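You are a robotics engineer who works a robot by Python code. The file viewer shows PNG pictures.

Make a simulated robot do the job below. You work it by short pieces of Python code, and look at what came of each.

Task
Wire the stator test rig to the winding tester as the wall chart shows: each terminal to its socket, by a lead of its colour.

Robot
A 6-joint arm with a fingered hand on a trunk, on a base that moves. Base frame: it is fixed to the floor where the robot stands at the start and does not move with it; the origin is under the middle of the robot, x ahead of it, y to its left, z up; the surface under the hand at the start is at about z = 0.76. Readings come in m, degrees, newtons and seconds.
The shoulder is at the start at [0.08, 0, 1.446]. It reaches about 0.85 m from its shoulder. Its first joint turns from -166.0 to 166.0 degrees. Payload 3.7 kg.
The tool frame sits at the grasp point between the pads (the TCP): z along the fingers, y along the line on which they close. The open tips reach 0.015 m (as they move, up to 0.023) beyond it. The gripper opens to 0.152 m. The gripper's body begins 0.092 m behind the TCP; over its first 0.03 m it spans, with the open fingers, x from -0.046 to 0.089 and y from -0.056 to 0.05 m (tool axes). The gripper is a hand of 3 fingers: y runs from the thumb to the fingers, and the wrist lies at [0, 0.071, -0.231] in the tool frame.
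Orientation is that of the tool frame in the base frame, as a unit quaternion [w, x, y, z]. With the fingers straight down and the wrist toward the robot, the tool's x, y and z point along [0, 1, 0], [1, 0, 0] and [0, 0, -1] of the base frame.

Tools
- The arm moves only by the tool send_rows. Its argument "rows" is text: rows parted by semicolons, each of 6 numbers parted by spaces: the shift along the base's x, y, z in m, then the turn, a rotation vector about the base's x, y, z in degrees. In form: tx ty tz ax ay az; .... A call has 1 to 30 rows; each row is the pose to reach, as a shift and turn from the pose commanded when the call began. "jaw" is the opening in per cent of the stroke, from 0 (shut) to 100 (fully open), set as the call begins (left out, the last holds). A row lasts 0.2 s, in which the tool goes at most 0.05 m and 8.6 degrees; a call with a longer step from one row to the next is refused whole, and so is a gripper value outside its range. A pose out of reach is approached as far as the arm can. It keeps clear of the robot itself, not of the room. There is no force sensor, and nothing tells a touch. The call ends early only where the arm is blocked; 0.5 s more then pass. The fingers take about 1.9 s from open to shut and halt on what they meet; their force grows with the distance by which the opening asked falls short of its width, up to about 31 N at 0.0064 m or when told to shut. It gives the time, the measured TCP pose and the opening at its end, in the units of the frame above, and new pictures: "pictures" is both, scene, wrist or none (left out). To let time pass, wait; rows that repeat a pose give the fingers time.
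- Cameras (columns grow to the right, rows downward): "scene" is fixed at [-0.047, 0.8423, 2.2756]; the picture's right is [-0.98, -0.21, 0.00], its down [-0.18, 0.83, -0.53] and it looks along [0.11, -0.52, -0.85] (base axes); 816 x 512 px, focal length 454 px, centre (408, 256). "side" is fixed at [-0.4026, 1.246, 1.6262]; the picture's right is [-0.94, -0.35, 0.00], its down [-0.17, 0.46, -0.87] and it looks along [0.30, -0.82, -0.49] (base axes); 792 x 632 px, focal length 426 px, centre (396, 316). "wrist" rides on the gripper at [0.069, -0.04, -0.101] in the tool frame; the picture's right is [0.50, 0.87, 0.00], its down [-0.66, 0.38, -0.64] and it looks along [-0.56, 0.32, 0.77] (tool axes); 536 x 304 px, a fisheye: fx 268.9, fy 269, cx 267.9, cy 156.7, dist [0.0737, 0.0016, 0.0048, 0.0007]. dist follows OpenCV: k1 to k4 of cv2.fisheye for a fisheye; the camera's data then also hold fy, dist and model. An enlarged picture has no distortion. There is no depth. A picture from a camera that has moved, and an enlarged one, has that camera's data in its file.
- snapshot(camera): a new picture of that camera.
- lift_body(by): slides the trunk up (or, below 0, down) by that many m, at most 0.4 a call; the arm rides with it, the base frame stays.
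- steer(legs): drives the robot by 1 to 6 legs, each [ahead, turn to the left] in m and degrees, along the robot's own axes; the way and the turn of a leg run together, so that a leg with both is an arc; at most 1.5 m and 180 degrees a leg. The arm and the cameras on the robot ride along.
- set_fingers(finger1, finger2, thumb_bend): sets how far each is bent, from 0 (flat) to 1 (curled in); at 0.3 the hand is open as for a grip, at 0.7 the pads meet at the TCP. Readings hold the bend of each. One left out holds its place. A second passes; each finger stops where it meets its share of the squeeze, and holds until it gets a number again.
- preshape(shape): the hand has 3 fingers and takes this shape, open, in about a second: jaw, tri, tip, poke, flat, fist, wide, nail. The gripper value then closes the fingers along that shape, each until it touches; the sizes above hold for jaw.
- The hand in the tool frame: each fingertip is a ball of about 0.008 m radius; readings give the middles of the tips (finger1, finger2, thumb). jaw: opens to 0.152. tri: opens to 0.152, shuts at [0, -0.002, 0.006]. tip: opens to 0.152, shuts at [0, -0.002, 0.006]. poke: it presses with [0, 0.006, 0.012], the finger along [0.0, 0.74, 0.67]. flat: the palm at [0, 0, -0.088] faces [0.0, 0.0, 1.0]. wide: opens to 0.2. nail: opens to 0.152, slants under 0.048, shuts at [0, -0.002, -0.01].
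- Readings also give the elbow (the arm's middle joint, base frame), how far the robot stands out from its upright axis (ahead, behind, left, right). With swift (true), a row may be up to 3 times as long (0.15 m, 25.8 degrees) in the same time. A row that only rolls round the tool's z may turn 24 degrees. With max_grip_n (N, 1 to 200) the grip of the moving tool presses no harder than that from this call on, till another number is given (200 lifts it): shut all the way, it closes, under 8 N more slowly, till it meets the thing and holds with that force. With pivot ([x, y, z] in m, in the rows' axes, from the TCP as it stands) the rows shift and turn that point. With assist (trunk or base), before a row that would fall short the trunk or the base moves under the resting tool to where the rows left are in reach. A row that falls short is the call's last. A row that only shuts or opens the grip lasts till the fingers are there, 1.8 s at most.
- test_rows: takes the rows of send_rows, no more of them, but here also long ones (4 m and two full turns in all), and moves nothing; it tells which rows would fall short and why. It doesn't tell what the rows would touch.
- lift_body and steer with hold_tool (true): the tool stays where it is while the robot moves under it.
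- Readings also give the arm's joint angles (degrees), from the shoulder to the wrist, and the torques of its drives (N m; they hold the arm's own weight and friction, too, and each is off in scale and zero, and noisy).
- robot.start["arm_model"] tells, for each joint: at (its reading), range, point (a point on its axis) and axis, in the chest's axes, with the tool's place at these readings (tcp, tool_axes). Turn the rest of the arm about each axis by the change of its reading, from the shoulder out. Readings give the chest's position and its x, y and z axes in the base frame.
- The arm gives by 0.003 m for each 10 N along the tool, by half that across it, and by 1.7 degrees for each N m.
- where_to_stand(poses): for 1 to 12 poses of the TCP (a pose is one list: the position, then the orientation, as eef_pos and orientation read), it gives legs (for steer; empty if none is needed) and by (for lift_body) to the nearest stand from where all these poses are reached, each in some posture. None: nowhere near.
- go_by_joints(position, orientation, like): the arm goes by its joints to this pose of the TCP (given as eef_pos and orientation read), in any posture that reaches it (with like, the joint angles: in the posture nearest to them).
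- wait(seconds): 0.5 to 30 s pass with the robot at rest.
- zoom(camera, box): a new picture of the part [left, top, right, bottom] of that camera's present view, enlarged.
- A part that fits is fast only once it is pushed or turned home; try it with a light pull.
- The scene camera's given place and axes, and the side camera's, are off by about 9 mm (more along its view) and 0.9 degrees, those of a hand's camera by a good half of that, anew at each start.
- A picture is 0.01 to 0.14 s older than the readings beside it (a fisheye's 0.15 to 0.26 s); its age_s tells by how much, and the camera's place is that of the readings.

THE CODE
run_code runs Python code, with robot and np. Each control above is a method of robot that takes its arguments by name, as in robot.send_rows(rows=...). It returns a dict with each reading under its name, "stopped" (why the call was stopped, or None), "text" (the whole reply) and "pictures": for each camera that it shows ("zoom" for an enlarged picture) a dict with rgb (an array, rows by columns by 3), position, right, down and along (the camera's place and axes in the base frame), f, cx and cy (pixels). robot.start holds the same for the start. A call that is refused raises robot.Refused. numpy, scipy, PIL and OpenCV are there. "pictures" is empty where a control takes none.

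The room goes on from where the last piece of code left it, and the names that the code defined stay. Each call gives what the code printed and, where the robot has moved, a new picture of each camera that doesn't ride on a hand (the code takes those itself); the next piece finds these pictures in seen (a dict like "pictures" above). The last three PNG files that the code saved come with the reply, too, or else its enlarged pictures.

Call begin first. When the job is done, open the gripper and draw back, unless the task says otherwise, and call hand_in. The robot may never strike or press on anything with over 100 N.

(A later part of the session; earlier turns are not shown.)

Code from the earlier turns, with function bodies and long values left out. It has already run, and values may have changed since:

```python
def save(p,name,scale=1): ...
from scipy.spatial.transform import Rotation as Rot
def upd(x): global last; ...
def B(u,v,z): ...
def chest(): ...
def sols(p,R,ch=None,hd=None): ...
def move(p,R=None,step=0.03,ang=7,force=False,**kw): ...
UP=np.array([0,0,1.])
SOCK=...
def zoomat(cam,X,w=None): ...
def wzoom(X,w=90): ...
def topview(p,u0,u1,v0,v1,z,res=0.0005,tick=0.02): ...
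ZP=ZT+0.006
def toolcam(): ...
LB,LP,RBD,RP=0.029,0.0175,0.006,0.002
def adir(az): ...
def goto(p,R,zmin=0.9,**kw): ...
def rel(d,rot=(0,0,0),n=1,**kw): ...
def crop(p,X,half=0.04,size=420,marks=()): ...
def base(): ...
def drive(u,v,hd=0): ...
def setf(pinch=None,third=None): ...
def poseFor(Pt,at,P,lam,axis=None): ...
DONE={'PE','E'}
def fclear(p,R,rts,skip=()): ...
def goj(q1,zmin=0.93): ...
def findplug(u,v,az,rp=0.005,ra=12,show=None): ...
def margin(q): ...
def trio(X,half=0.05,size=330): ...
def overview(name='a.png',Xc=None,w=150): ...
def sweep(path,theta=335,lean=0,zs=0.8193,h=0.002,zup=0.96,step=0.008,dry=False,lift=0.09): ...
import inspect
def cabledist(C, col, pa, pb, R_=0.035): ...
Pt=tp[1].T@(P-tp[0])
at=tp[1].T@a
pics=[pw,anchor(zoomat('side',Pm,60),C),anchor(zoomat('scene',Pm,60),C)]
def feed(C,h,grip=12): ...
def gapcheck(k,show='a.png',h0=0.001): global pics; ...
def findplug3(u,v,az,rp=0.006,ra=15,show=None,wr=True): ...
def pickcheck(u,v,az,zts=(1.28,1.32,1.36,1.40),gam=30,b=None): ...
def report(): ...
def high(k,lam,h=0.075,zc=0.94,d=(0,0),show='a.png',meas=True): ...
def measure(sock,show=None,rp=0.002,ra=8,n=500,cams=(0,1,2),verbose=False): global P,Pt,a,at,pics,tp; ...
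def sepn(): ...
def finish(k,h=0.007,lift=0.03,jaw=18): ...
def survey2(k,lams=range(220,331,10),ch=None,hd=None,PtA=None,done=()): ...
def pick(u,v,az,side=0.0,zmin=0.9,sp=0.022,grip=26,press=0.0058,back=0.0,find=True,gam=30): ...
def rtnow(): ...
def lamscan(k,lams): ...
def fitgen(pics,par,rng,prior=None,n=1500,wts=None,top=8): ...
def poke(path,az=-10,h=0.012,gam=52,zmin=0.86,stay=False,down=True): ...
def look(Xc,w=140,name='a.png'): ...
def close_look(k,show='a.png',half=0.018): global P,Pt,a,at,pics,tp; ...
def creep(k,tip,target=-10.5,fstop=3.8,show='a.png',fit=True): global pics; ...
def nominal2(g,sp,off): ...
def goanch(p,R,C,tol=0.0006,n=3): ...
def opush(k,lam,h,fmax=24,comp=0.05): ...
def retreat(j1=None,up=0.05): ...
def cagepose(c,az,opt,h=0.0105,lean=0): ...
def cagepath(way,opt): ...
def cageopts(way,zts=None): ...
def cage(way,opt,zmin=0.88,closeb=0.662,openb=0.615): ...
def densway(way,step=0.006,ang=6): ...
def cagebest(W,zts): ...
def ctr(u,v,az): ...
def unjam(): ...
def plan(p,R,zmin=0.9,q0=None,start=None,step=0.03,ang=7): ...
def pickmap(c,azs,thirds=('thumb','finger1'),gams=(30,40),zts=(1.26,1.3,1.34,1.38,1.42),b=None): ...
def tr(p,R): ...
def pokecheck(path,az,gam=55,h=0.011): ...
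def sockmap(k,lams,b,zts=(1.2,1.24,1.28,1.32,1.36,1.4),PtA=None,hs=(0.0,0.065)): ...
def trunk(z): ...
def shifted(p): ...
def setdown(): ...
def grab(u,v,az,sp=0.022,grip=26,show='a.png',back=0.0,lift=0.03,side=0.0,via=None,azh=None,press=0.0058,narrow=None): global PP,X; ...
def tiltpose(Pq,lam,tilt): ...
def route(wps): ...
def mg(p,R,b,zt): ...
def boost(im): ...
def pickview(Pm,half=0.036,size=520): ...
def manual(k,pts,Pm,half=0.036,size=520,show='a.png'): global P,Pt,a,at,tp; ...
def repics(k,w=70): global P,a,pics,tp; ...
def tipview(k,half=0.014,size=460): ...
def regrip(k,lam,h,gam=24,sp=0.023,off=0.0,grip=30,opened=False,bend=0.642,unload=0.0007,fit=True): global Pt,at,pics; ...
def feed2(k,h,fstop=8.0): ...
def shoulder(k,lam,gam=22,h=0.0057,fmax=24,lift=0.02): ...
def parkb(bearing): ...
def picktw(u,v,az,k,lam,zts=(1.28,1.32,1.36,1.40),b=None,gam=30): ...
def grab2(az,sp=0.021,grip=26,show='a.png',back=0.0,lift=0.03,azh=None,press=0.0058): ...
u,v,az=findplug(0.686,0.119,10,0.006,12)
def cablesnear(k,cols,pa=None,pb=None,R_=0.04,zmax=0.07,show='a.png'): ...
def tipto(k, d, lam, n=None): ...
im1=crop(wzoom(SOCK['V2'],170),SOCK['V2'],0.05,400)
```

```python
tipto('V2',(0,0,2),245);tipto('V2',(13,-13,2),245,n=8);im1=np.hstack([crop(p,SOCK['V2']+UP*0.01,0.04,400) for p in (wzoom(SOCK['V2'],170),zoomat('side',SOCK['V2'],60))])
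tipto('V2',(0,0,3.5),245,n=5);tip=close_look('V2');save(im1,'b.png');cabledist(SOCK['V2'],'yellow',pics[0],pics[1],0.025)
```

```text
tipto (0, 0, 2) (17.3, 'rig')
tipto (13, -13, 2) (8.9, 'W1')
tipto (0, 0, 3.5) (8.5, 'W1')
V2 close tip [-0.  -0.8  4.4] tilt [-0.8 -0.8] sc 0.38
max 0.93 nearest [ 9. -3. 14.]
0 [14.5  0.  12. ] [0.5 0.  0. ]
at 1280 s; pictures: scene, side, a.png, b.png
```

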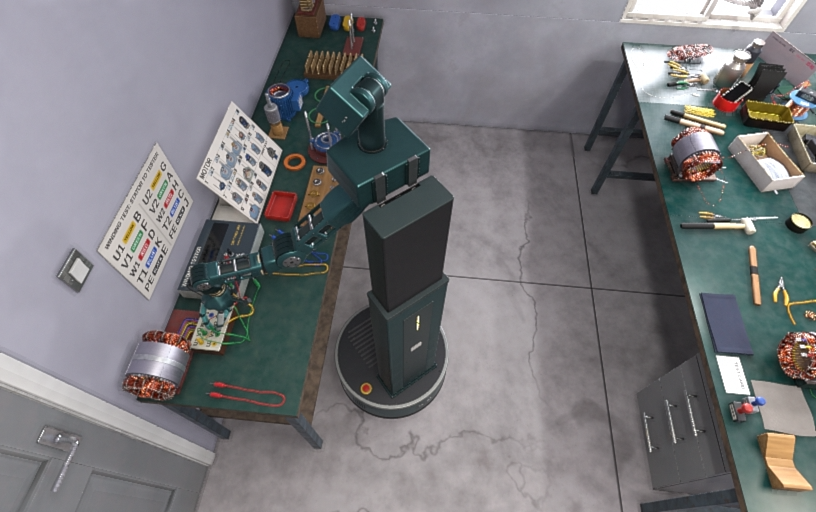

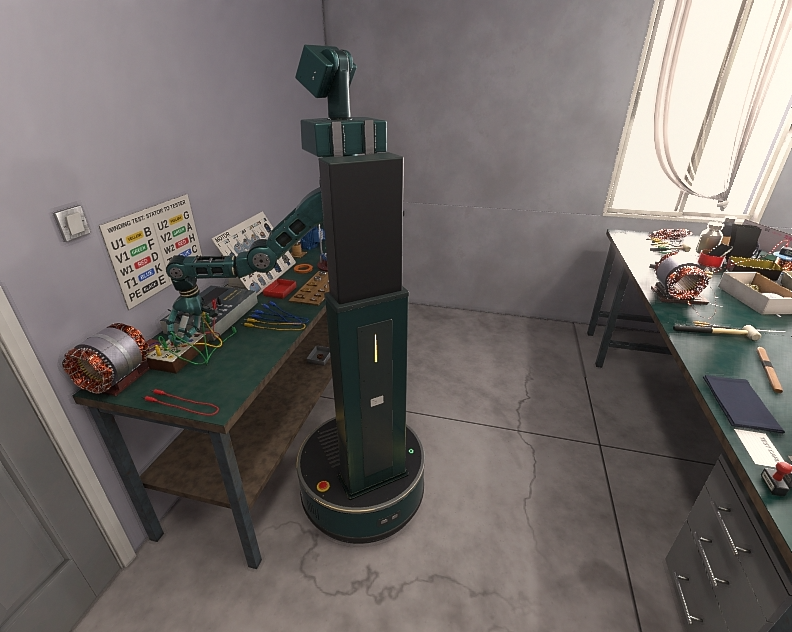

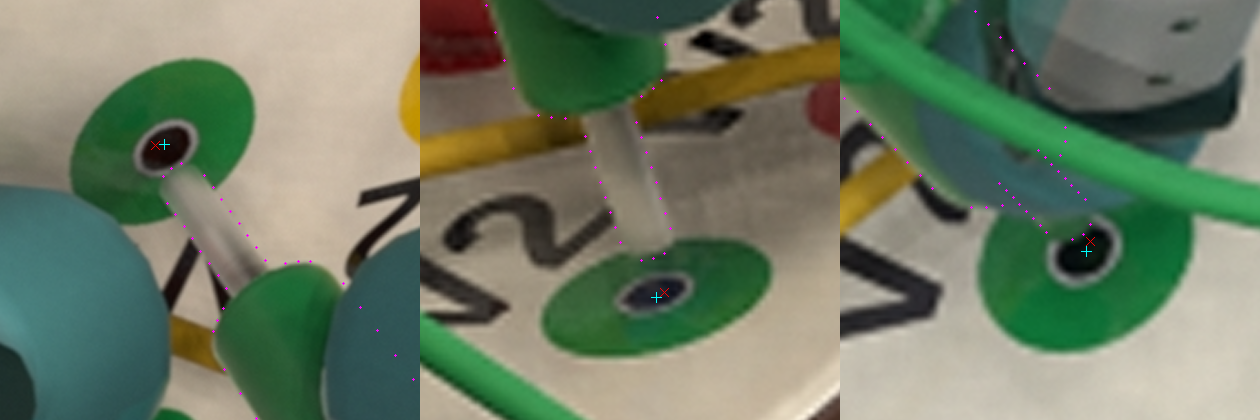

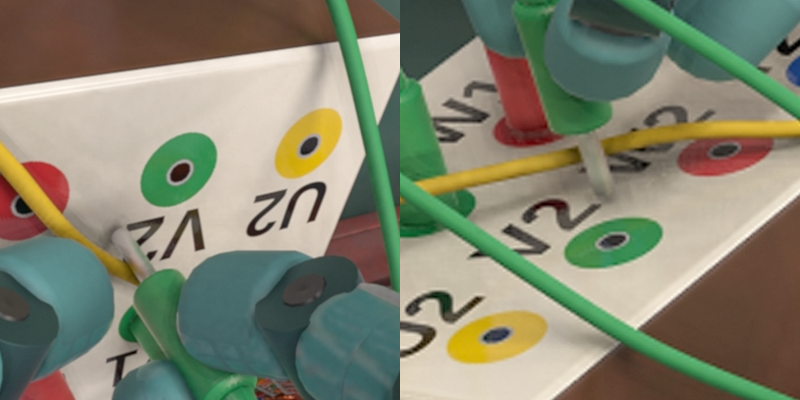

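```python
rel(-B(tip[0],tip[1],tip[2]-2.5)*0.001);tip=close_look('V2','b.png')
if np.hypot(*tip[:2])<1.0: h=creep('V2',tip,target=-10.0,fstop=5.5)
```

```text
V2 close tip [-0.1  0.6  2.5] tilt [-1.1 -0.9] sc 0.39
creep ['0.0/-0.0N/21.6', '-1.3/0.1N/21.6', '-4.2/1.0N/21.6', '-5.9/3.7N/21.6', '-7.1/4.7N/21.6', '-8.6/5.4N/21.6', '-11.2/3.3N/20.7']
gap 11.5 [-1.4 -3.5] 0.3
at 1288 s; pictures: scene, side, b.png, a.png
```

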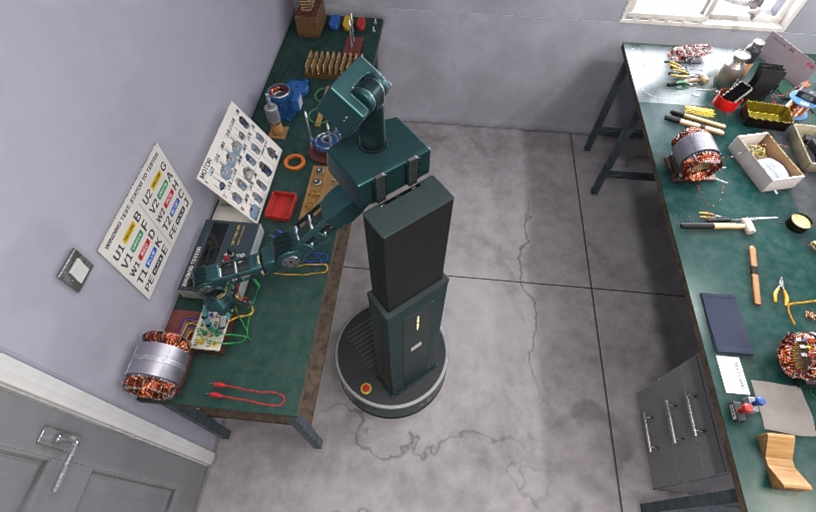

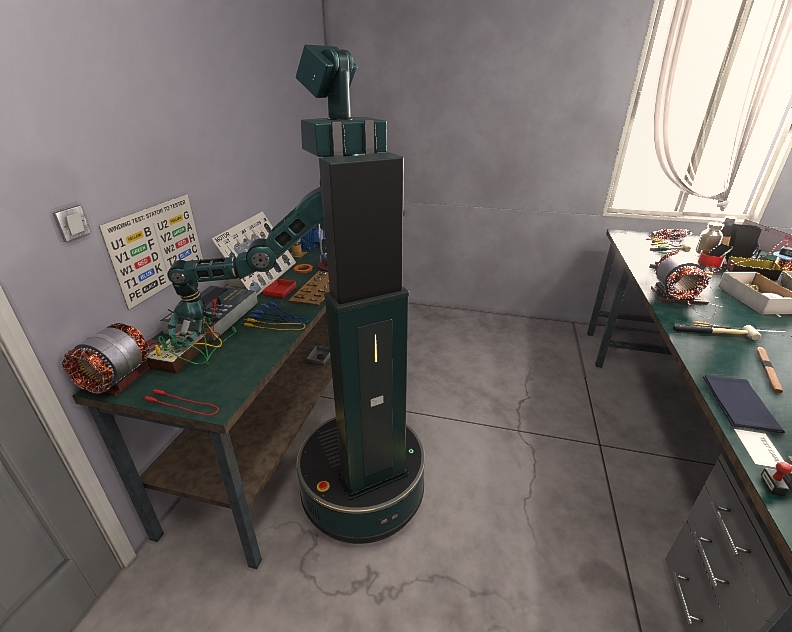

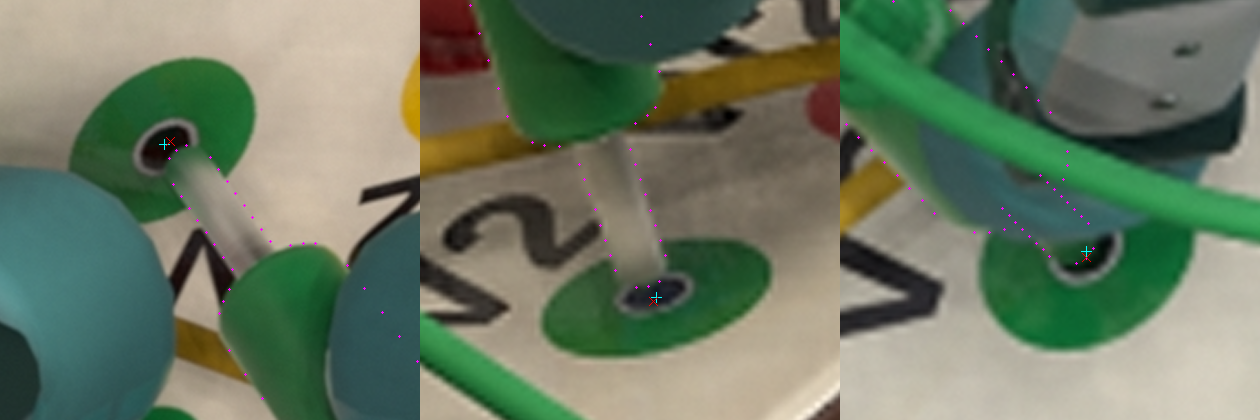

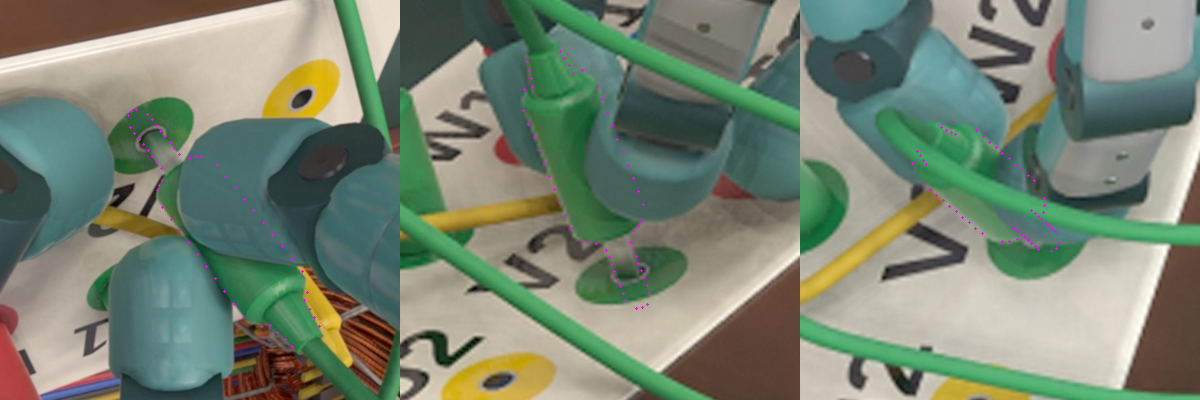

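```python
h=regrip('V2',245,h,gam=26,sp=0.022);h2=feed2('V2',h)
save(trio(SOCK['V2']+UP*0.012,0.035,400),'a.png')
```

```text
gap 11.2 [-0.9 -2.9] 0.35
clear (7.6, 'V1') (3.6, 'rig') None
Traceback (most recent call last):
  File "code215", line 1, in <module>
    h=regrip('V2',245,h,gam=26,sp=0.022);h2=feed2('V2',h)
  File "code201", line 12, in regrip
    if fc[0]<-1.5 or mm is None or mm<1: raise Exception('regrip refused')
                                         ^^^^^^^^^^^^^^^^^^^^^^^^^^^^^^^^^
Exception: regrip refused
at 1290 s; pictures: scene, side, 2789_zoom.png, 2790_zoom.png, 2791_zoom.png
```

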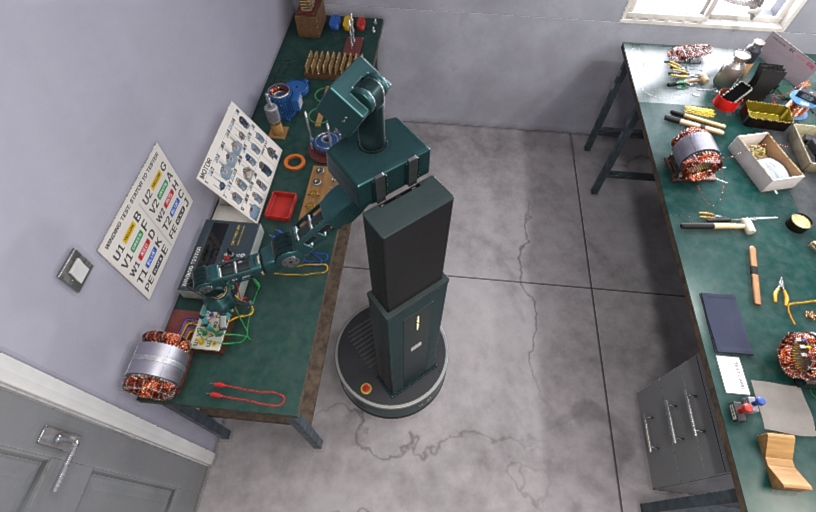

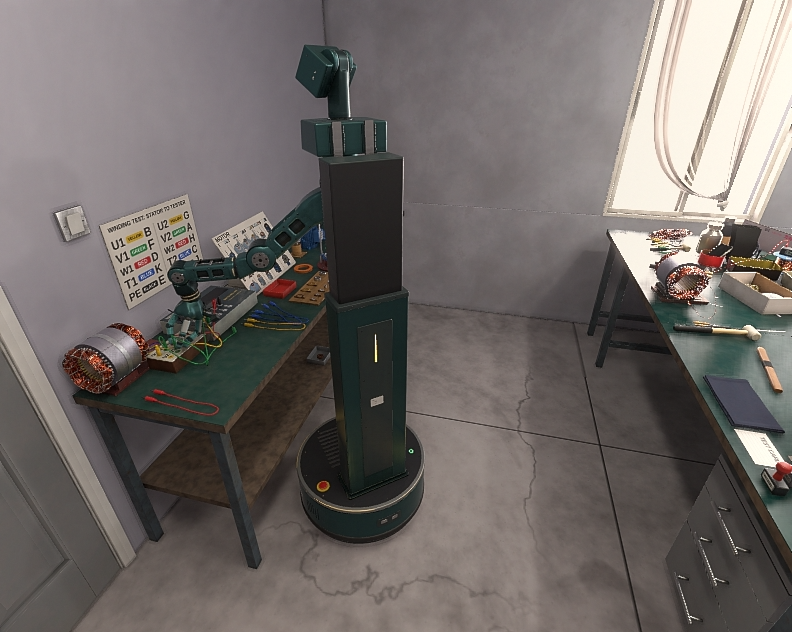

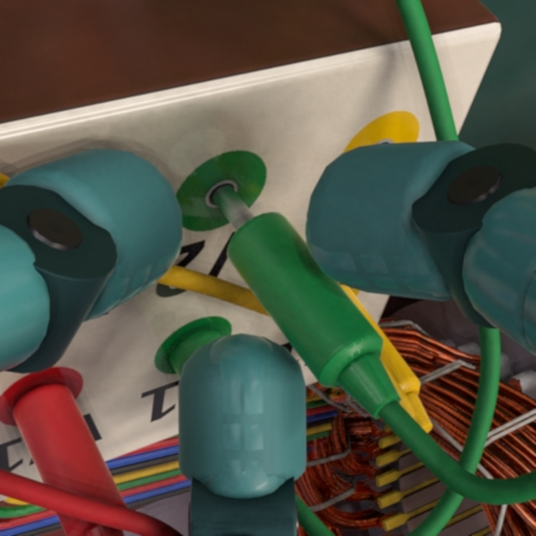

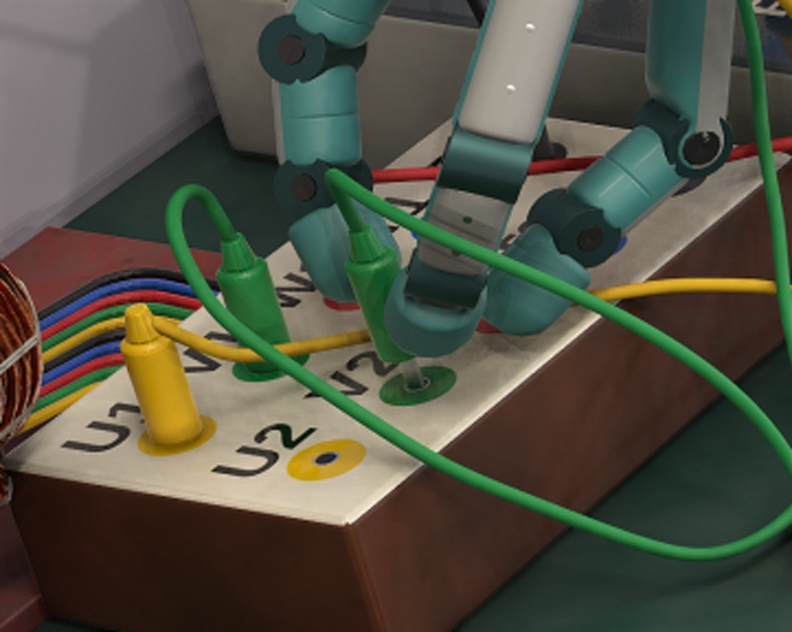

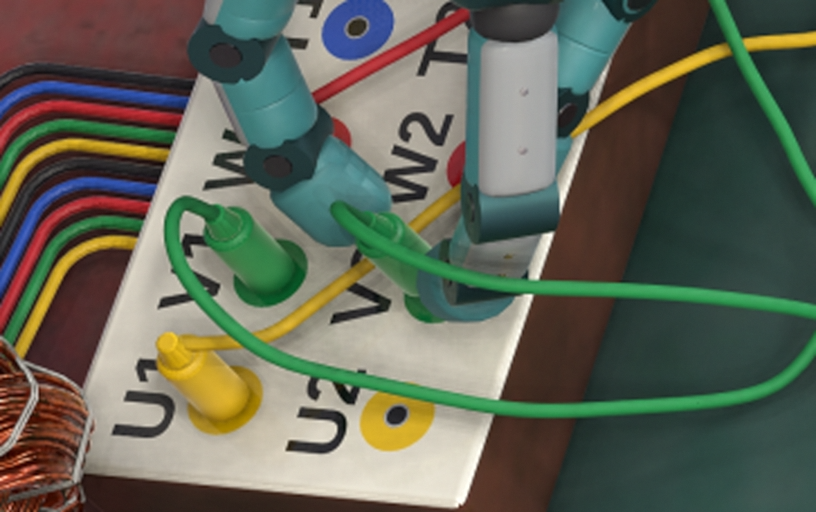

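```python
def besttrunk(poses,need=6,span=0.08):
    ch,hd=chest();res=[]
    for dz in np.arange(-span,span+0.001,0.01):
        c_=ch+UP*dz
        if c_[2]>1.475: continue
        m=min(max([margin(q) for q in sols(p,R,c_,hd) if q[5]<0],default=-1) for p,R in poses);res.append((m,dz))
    m0=[m for m,dz in res if abs(dz)<1e-6][0]
    if m0>=need: return m0
    m,dz=max(res,key=lambda x:x[0]-30*abs(x[1]))
    if m>m0+1: trunk(ch[2]+dz)
    return m
src=inspect.getsource(regrip).replace("    fc=fclear(p,R,[0.0205]*3,[k]);","    besttrunk([cur(),(p+UP*0.005,R),(p-UP*0.025,R)])\n    fc=fclear(p,R,[0.0205]*3,[k]);")
REGRIP_SRC=src;exec(src)
h=regrip('V2',245,0.0112,gam=26,sp=0.022,opened=True);h2=feed2('V2',h)
save(trio(SOCK['V2']+UP*0.012,0.035,400),'a.png')
```

```text
gap 11.2 [-0.9 -2.9] 0.36
trunk 1.320 [-71.4, 41.7, 0.0, 52.7, -5.0, -100.2, -43.4]
clear (7.6, 'V1') (3.6, 'rig') 9.1
goanch [-0.  -0.6  0.3] 2
[0.66, 0.67, 0.64] sep 21.6
feed ['-2.0/-0.0N/21.6', '-3.4/-0.4N/21.6', '-5.7/2.2N/22.4', '-6.4/7.7N/22.4']
at 1299 s; pictures: scene, side, b.png, a.png
```

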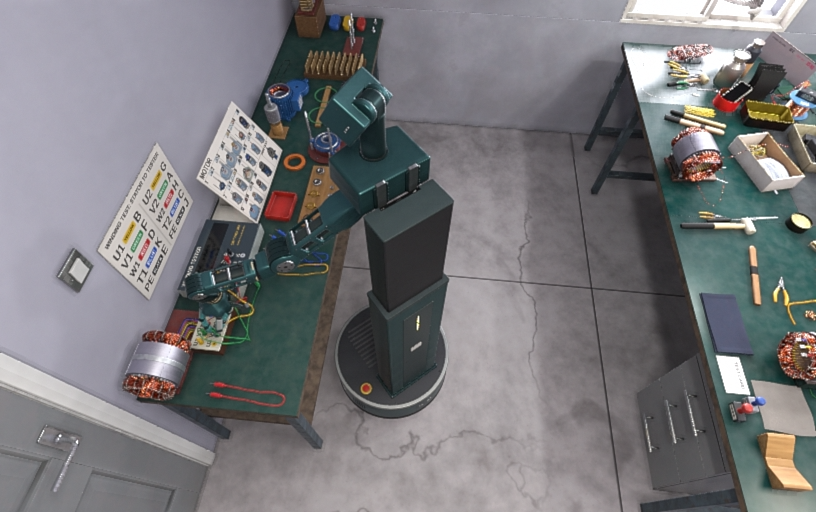

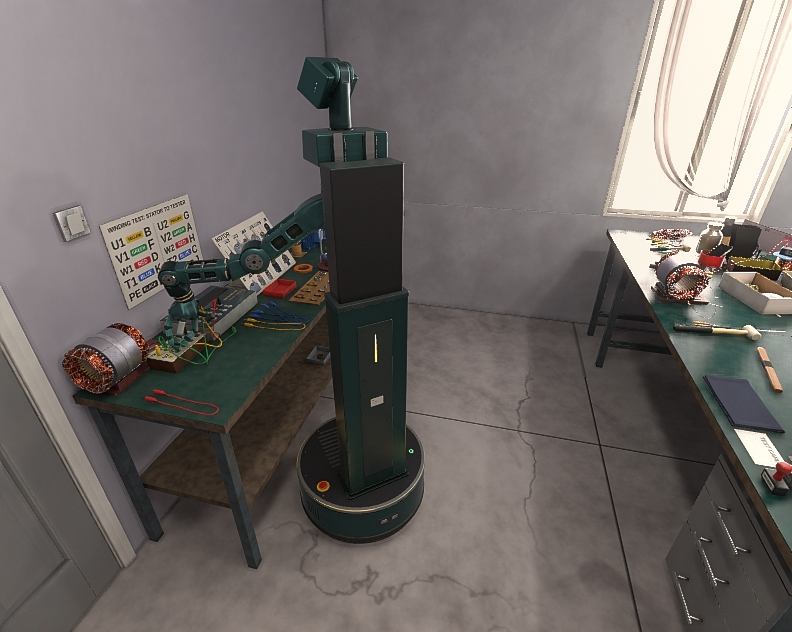

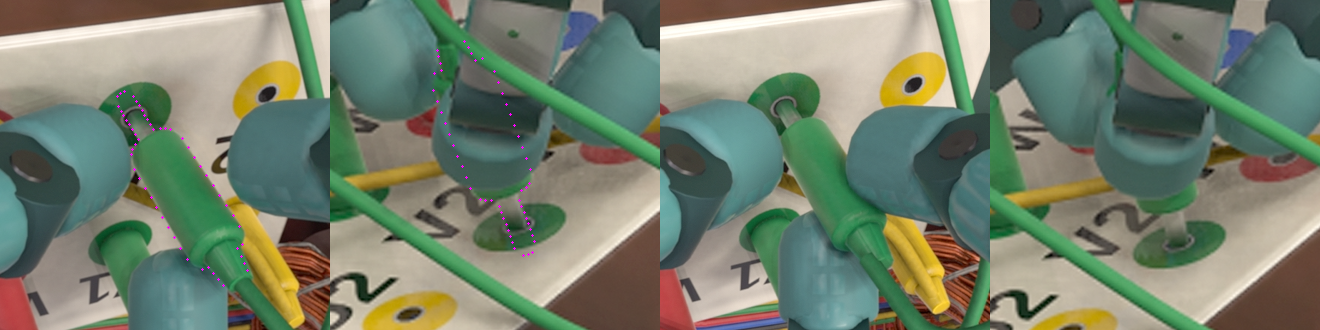

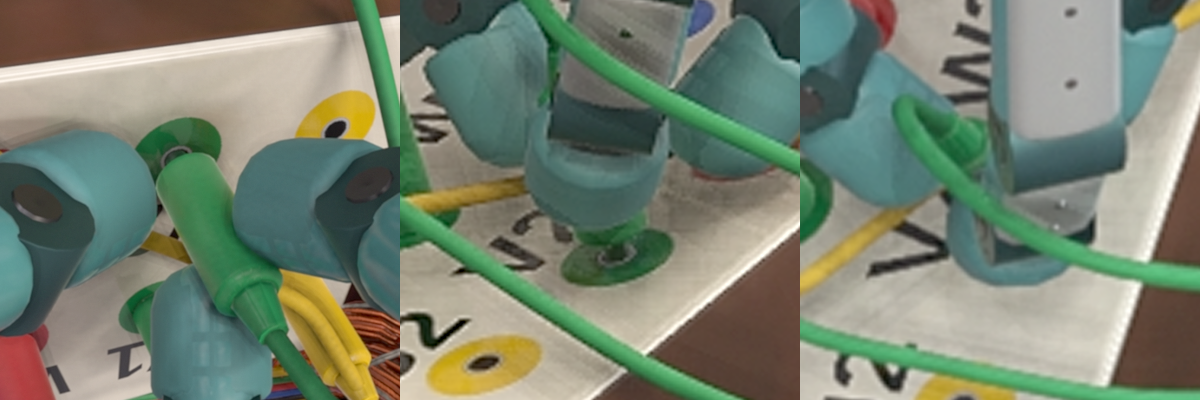

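```python
import inspect
r=shoulder('V2',245)
print(r)
```

```text
trunk 1.308 [-73.9, 47.5, 0.0, 44.3, -9.2, -102.1, -40.7]
clear (9.8, 'V1') (14.9, 'V1') 6.5
goanch [-0.5  0.1 -0.3] 3
[0.7, 0.7, 0.64] sep 14.5
3:8N/-1.6/0.6/14.3 6:11N/-1.7/-0.2/14.3 9:10N/-5.6/1.0/14.9 12:11N/-8.2/1.5/15.4 15:20N/-7.5/0.7/15.3 18:28N/-6.7/1.3/15.0 21:34N/-5.9/1.5/12.8
drop 4.2, unloaded F 6.8 z -4.7 [[0.0059, 0.0038, 0.0061], [-0.0069, 0.0044, 0.007], [0.0, -0.019, 0.0058]]
V2 gap 0.3 [-0.6  0.7] 0.26
0.00032353256194492556
at 1317 s; pictures: scene, side, b.png, a.png
```

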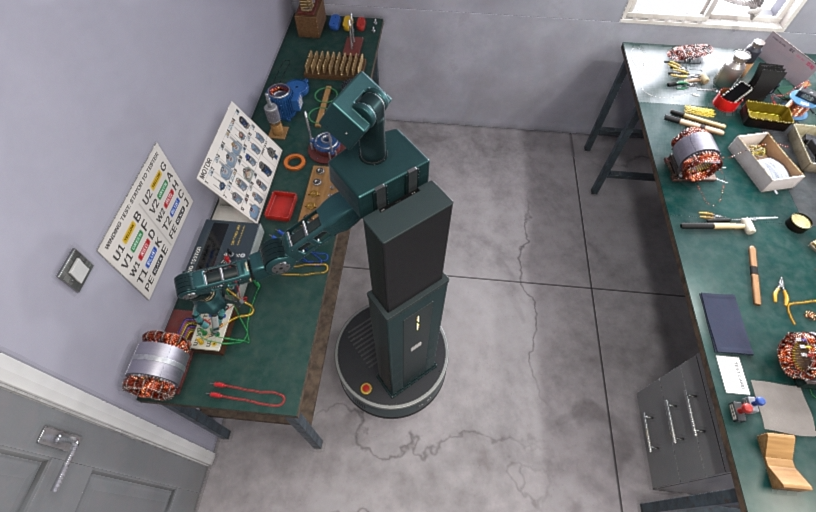

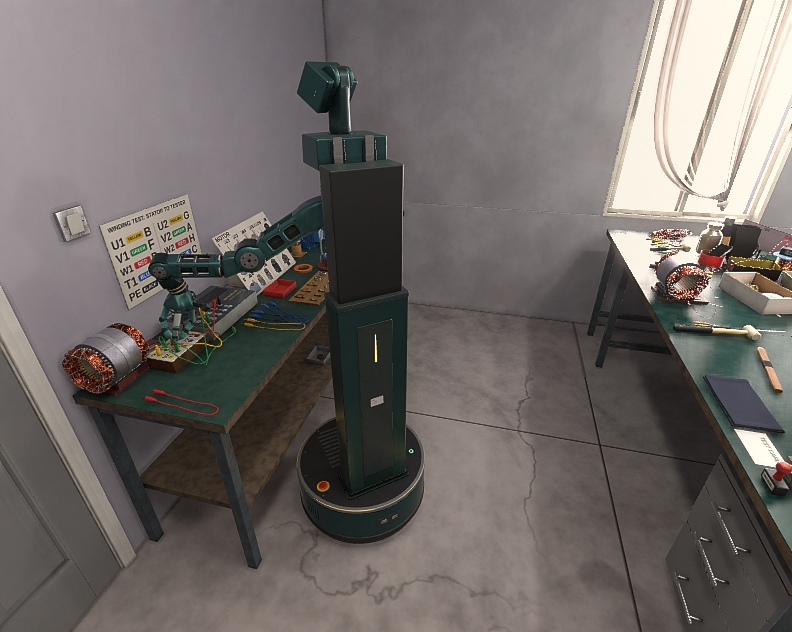

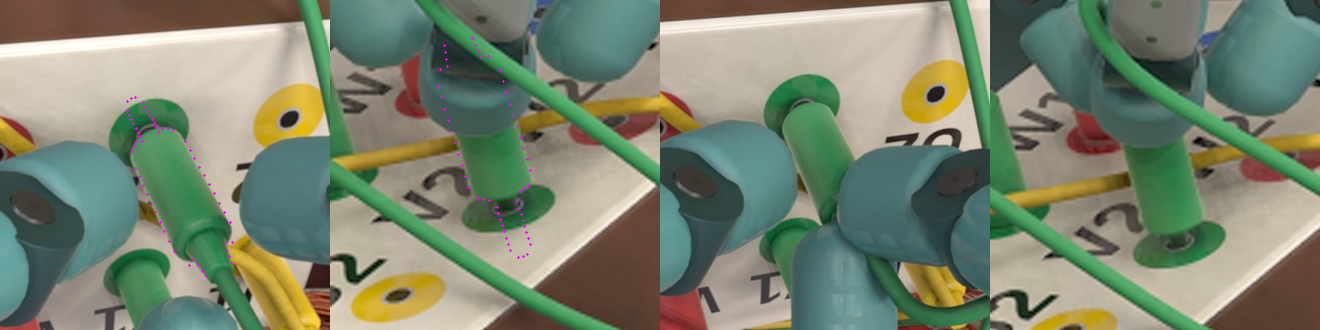

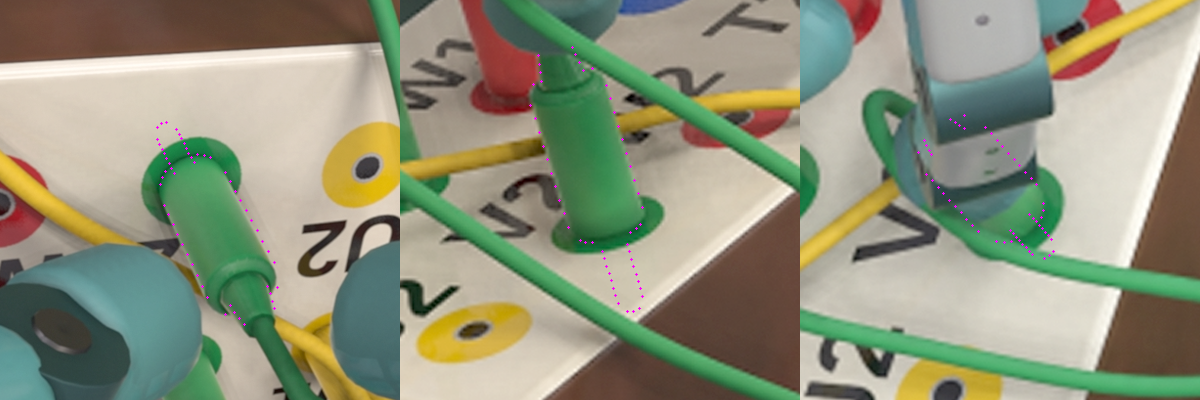

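```python
DONE.add('V2')
r=robot.lift_body(by=0.06)
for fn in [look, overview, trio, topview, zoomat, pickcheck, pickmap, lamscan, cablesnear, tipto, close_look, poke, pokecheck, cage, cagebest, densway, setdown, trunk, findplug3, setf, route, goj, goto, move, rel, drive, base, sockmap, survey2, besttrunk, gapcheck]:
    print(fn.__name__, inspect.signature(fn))
print(base())
look(B(0.70,0.15,0.77),0.4,'a.png')
```

```text
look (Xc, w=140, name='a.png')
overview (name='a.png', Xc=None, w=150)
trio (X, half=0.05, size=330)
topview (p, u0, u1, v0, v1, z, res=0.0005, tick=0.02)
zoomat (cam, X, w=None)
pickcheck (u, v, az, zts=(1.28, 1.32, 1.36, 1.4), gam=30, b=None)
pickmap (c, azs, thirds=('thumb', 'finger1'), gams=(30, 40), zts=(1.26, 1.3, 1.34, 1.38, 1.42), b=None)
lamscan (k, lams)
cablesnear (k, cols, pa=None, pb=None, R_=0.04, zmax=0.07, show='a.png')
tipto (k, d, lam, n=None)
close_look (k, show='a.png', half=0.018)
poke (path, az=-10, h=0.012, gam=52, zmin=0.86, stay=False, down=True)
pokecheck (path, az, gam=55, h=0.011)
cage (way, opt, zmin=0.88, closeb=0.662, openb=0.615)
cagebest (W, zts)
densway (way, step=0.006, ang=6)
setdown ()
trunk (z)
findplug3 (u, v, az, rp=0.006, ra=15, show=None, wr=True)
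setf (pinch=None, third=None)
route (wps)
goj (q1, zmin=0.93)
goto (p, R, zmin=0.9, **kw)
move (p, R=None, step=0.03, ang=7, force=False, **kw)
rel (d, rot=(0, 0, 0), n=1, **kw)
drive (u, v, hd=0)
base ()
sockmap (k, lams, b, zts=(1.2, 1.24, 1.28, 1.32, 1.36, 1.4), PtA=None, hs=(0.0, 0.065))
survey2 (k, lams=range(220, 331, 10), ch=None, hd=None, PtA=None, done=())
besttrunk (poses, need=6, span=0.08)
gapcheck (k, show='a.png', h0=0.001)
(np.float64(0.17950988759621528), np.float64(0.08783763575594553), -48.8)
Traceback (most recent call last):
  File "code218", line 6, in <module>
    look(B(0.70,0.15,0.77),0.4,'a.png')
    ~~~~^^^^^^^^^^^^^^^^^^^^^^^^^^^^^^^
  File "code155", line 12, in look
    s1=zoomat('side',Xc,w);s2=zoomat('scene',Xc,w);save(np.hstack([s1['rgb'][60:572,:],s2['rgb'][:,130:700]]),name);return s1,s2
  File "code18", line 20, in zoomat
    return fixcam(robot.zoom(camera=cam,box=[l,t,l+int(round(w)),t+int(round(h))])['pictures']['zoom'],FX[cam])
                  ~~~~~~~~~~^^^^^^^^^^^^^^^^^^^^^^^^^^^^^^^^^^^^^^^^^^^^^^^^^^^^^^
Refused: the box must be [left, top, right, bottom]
at 1319 s; pictures: scene, side
```

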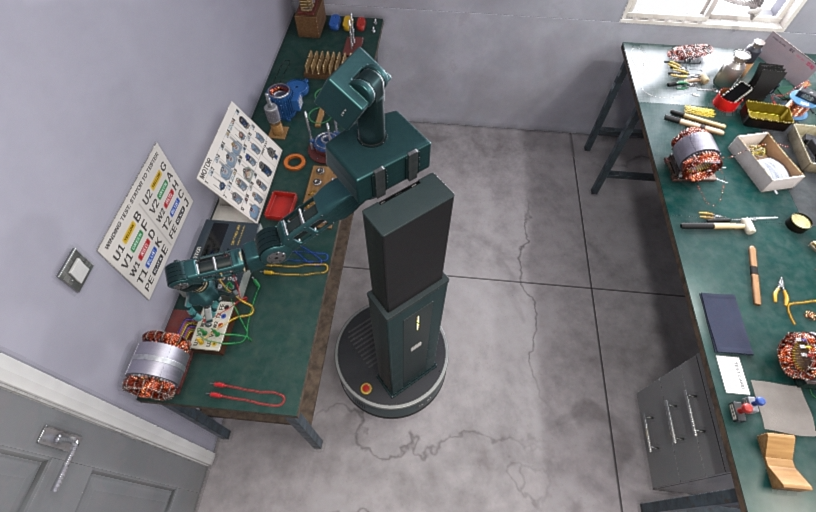

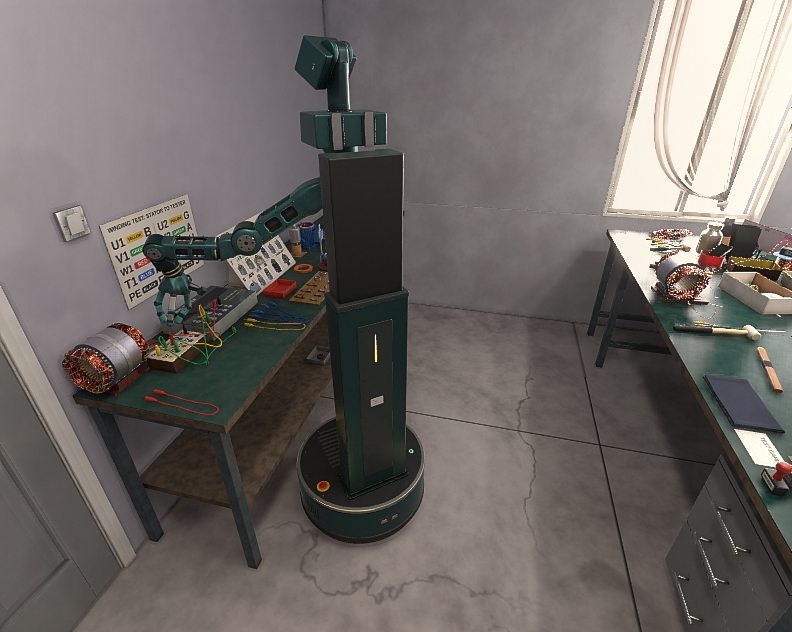

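```python
parkb(40)
look(B(0.70,0.15,0.77),150,'a.png')
overview('b.png')
```

```text
at 1321 s; pictures: scene, side, a.png, b.png
```

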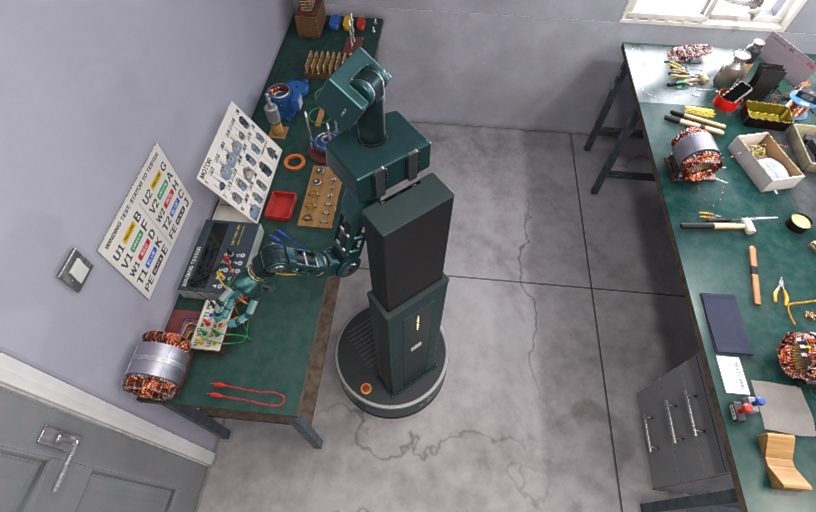

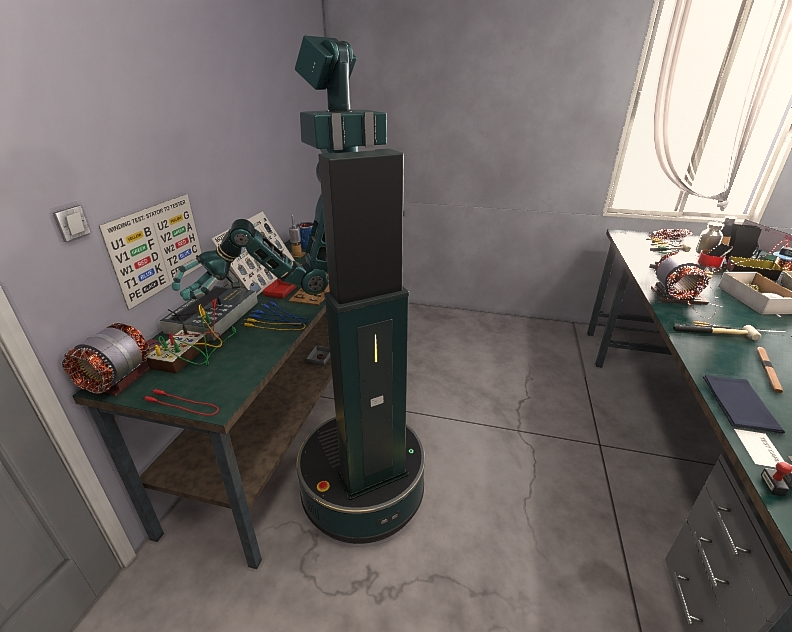

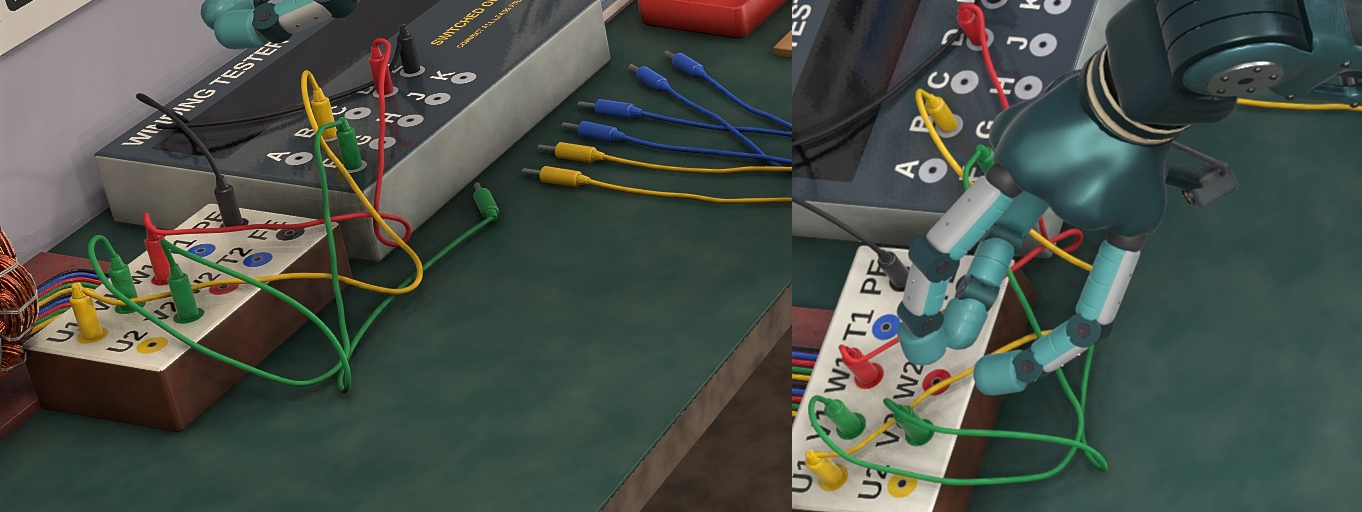

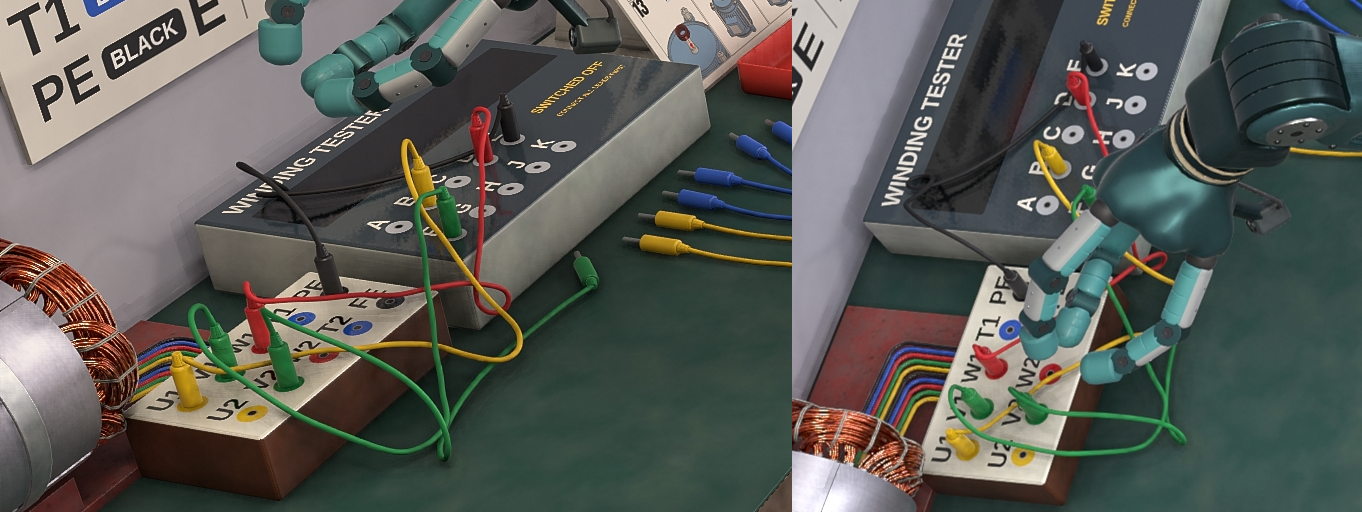

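```python
parkb(-25)
s1,s2=look(B(0.68,0.10,0.77),110,'a.png')
t=topview(s2,0.55,0.80,-0.08,0.35,ZP)
print(type(t), getattr(t,'shape',None))
save(t,'b.png')
```

```text
<class 'numpy.ndarray'> (501, 861, 3)
at 1325 s; pictures: scene, side, a.png, b.png
```

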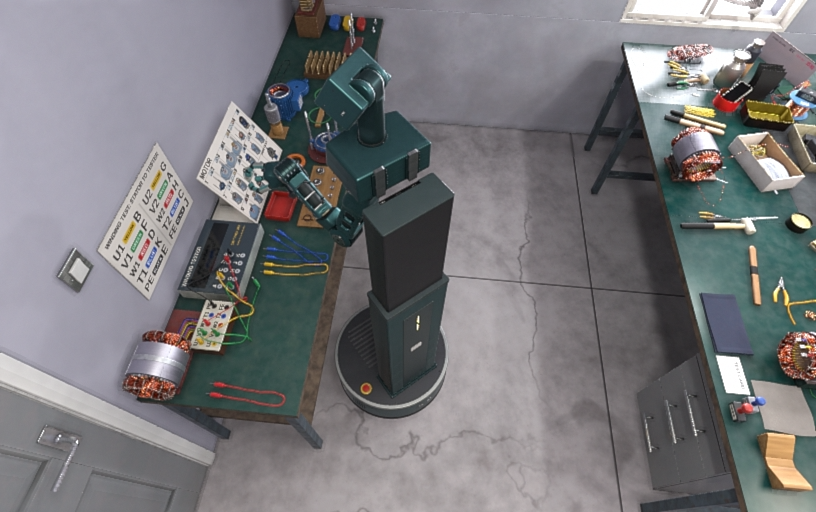

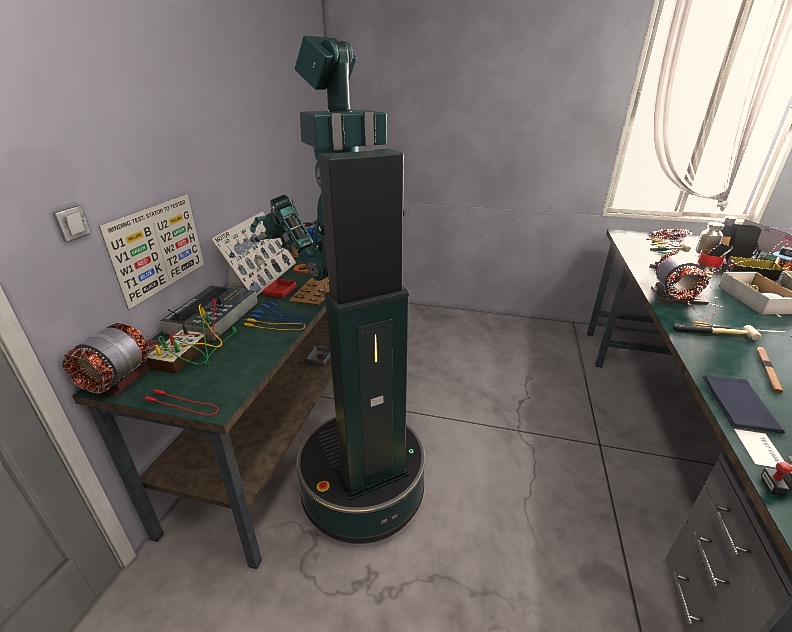

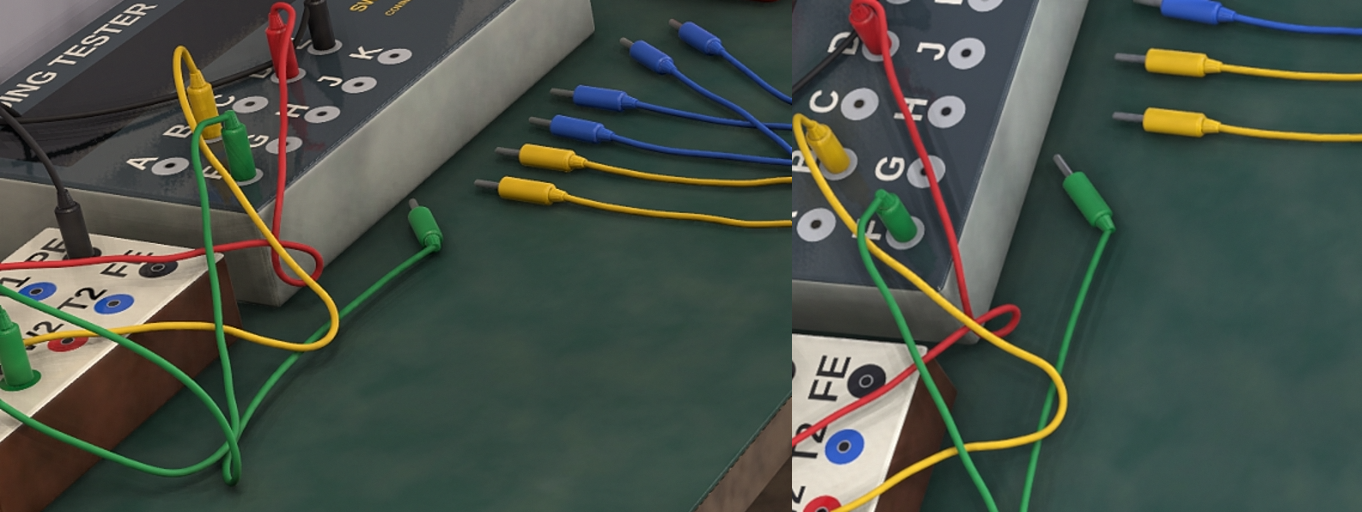

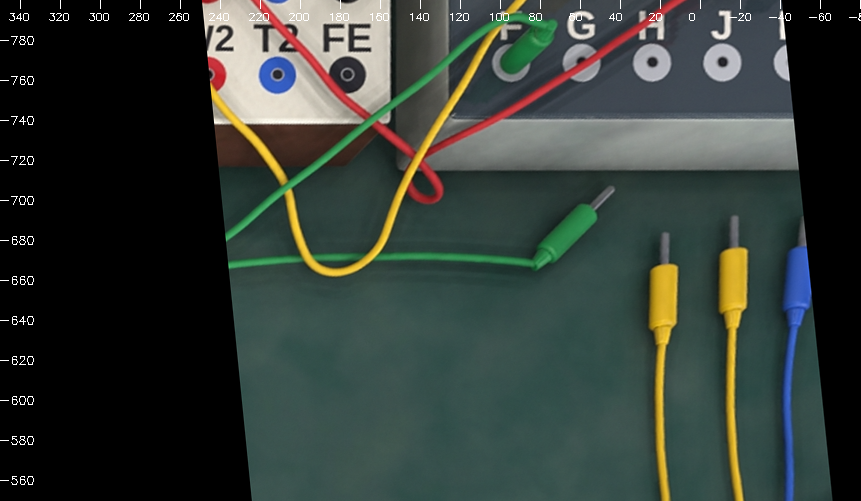

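```python
pl=findplug(0.695,0.055,-43,show='a.png');print(pl)
u,v,az=pl[:3]
print(pickcheck(u,v,az))
print(picktw(u,v,az,'A',230))
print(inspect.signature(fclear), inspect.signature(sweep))
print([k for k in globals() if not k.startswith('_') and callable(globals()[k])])
```

```text
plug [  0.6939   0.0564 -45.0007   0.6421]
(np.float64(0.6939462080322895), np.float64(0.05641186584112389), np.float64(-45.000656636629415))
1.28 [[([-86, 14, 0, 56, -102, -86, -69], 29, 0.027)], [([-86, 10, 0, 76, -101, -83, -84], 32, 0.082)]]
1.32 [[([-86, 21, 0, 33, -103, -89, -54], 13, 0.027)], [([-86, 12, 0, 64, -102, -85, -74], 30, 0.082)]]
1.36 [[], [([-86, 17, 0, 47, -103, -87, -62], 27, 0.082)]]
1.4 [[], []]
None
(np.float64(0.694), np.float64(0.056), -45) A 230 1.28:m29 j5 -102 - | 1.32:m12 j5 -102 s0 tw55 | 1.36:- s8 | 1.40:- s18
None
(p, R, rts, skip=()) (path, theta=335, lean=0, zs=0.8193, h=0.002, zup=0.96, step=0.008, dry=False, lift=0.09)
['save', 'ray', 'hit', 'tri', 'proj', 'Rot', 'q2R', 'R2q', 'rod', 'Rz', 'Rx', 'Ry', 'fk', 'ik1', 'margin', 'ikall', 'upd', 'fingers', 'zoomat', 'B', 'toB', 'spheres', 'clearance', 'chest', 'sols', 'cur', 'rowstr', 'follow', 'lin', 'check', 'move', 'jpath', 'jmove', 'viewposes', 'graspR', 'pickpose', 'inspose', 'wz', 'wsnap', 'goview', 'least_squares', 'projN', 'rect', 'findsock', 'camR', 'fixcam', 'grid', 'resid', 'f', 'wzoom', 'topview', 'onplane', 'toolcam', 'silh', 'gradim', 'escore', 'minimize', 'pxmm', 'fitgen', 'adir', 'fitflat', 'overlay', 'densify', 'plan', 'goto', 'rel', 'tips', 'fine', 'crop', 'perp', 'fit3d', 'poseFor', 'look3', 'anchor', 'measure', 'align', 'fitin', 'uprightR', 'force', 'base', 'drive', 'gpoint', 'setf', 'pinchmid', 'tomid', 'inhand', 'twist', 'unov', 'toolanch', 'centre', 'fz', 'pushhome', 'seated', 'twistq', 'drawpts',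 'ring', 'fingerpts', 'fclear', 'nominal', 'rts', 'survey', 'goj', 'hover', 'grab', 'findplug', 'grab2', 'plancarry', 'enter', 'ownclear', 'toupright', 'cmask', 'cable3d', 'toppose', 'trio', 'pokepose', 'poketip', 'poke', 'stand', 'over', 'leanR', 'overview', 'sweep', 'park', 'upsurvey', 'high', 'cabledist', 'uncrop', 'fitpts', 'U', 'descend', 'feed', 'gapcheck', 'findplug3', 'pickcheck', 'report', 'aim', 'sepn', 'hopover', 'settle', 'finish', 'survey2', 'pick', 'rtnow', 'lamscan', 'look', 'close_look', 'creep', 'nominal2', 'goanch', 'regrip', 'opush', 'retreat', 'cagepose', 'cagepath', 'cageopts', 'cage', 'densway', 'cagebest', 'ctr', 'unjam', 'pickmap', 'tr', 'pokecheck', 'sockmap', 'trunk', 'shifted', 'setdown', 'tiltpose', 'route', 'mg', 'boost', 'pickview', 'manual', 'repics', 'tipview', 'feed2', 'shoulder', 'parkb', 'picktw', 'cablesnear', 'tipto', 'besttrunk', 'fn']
at 1325 s; pictures: a.png
```

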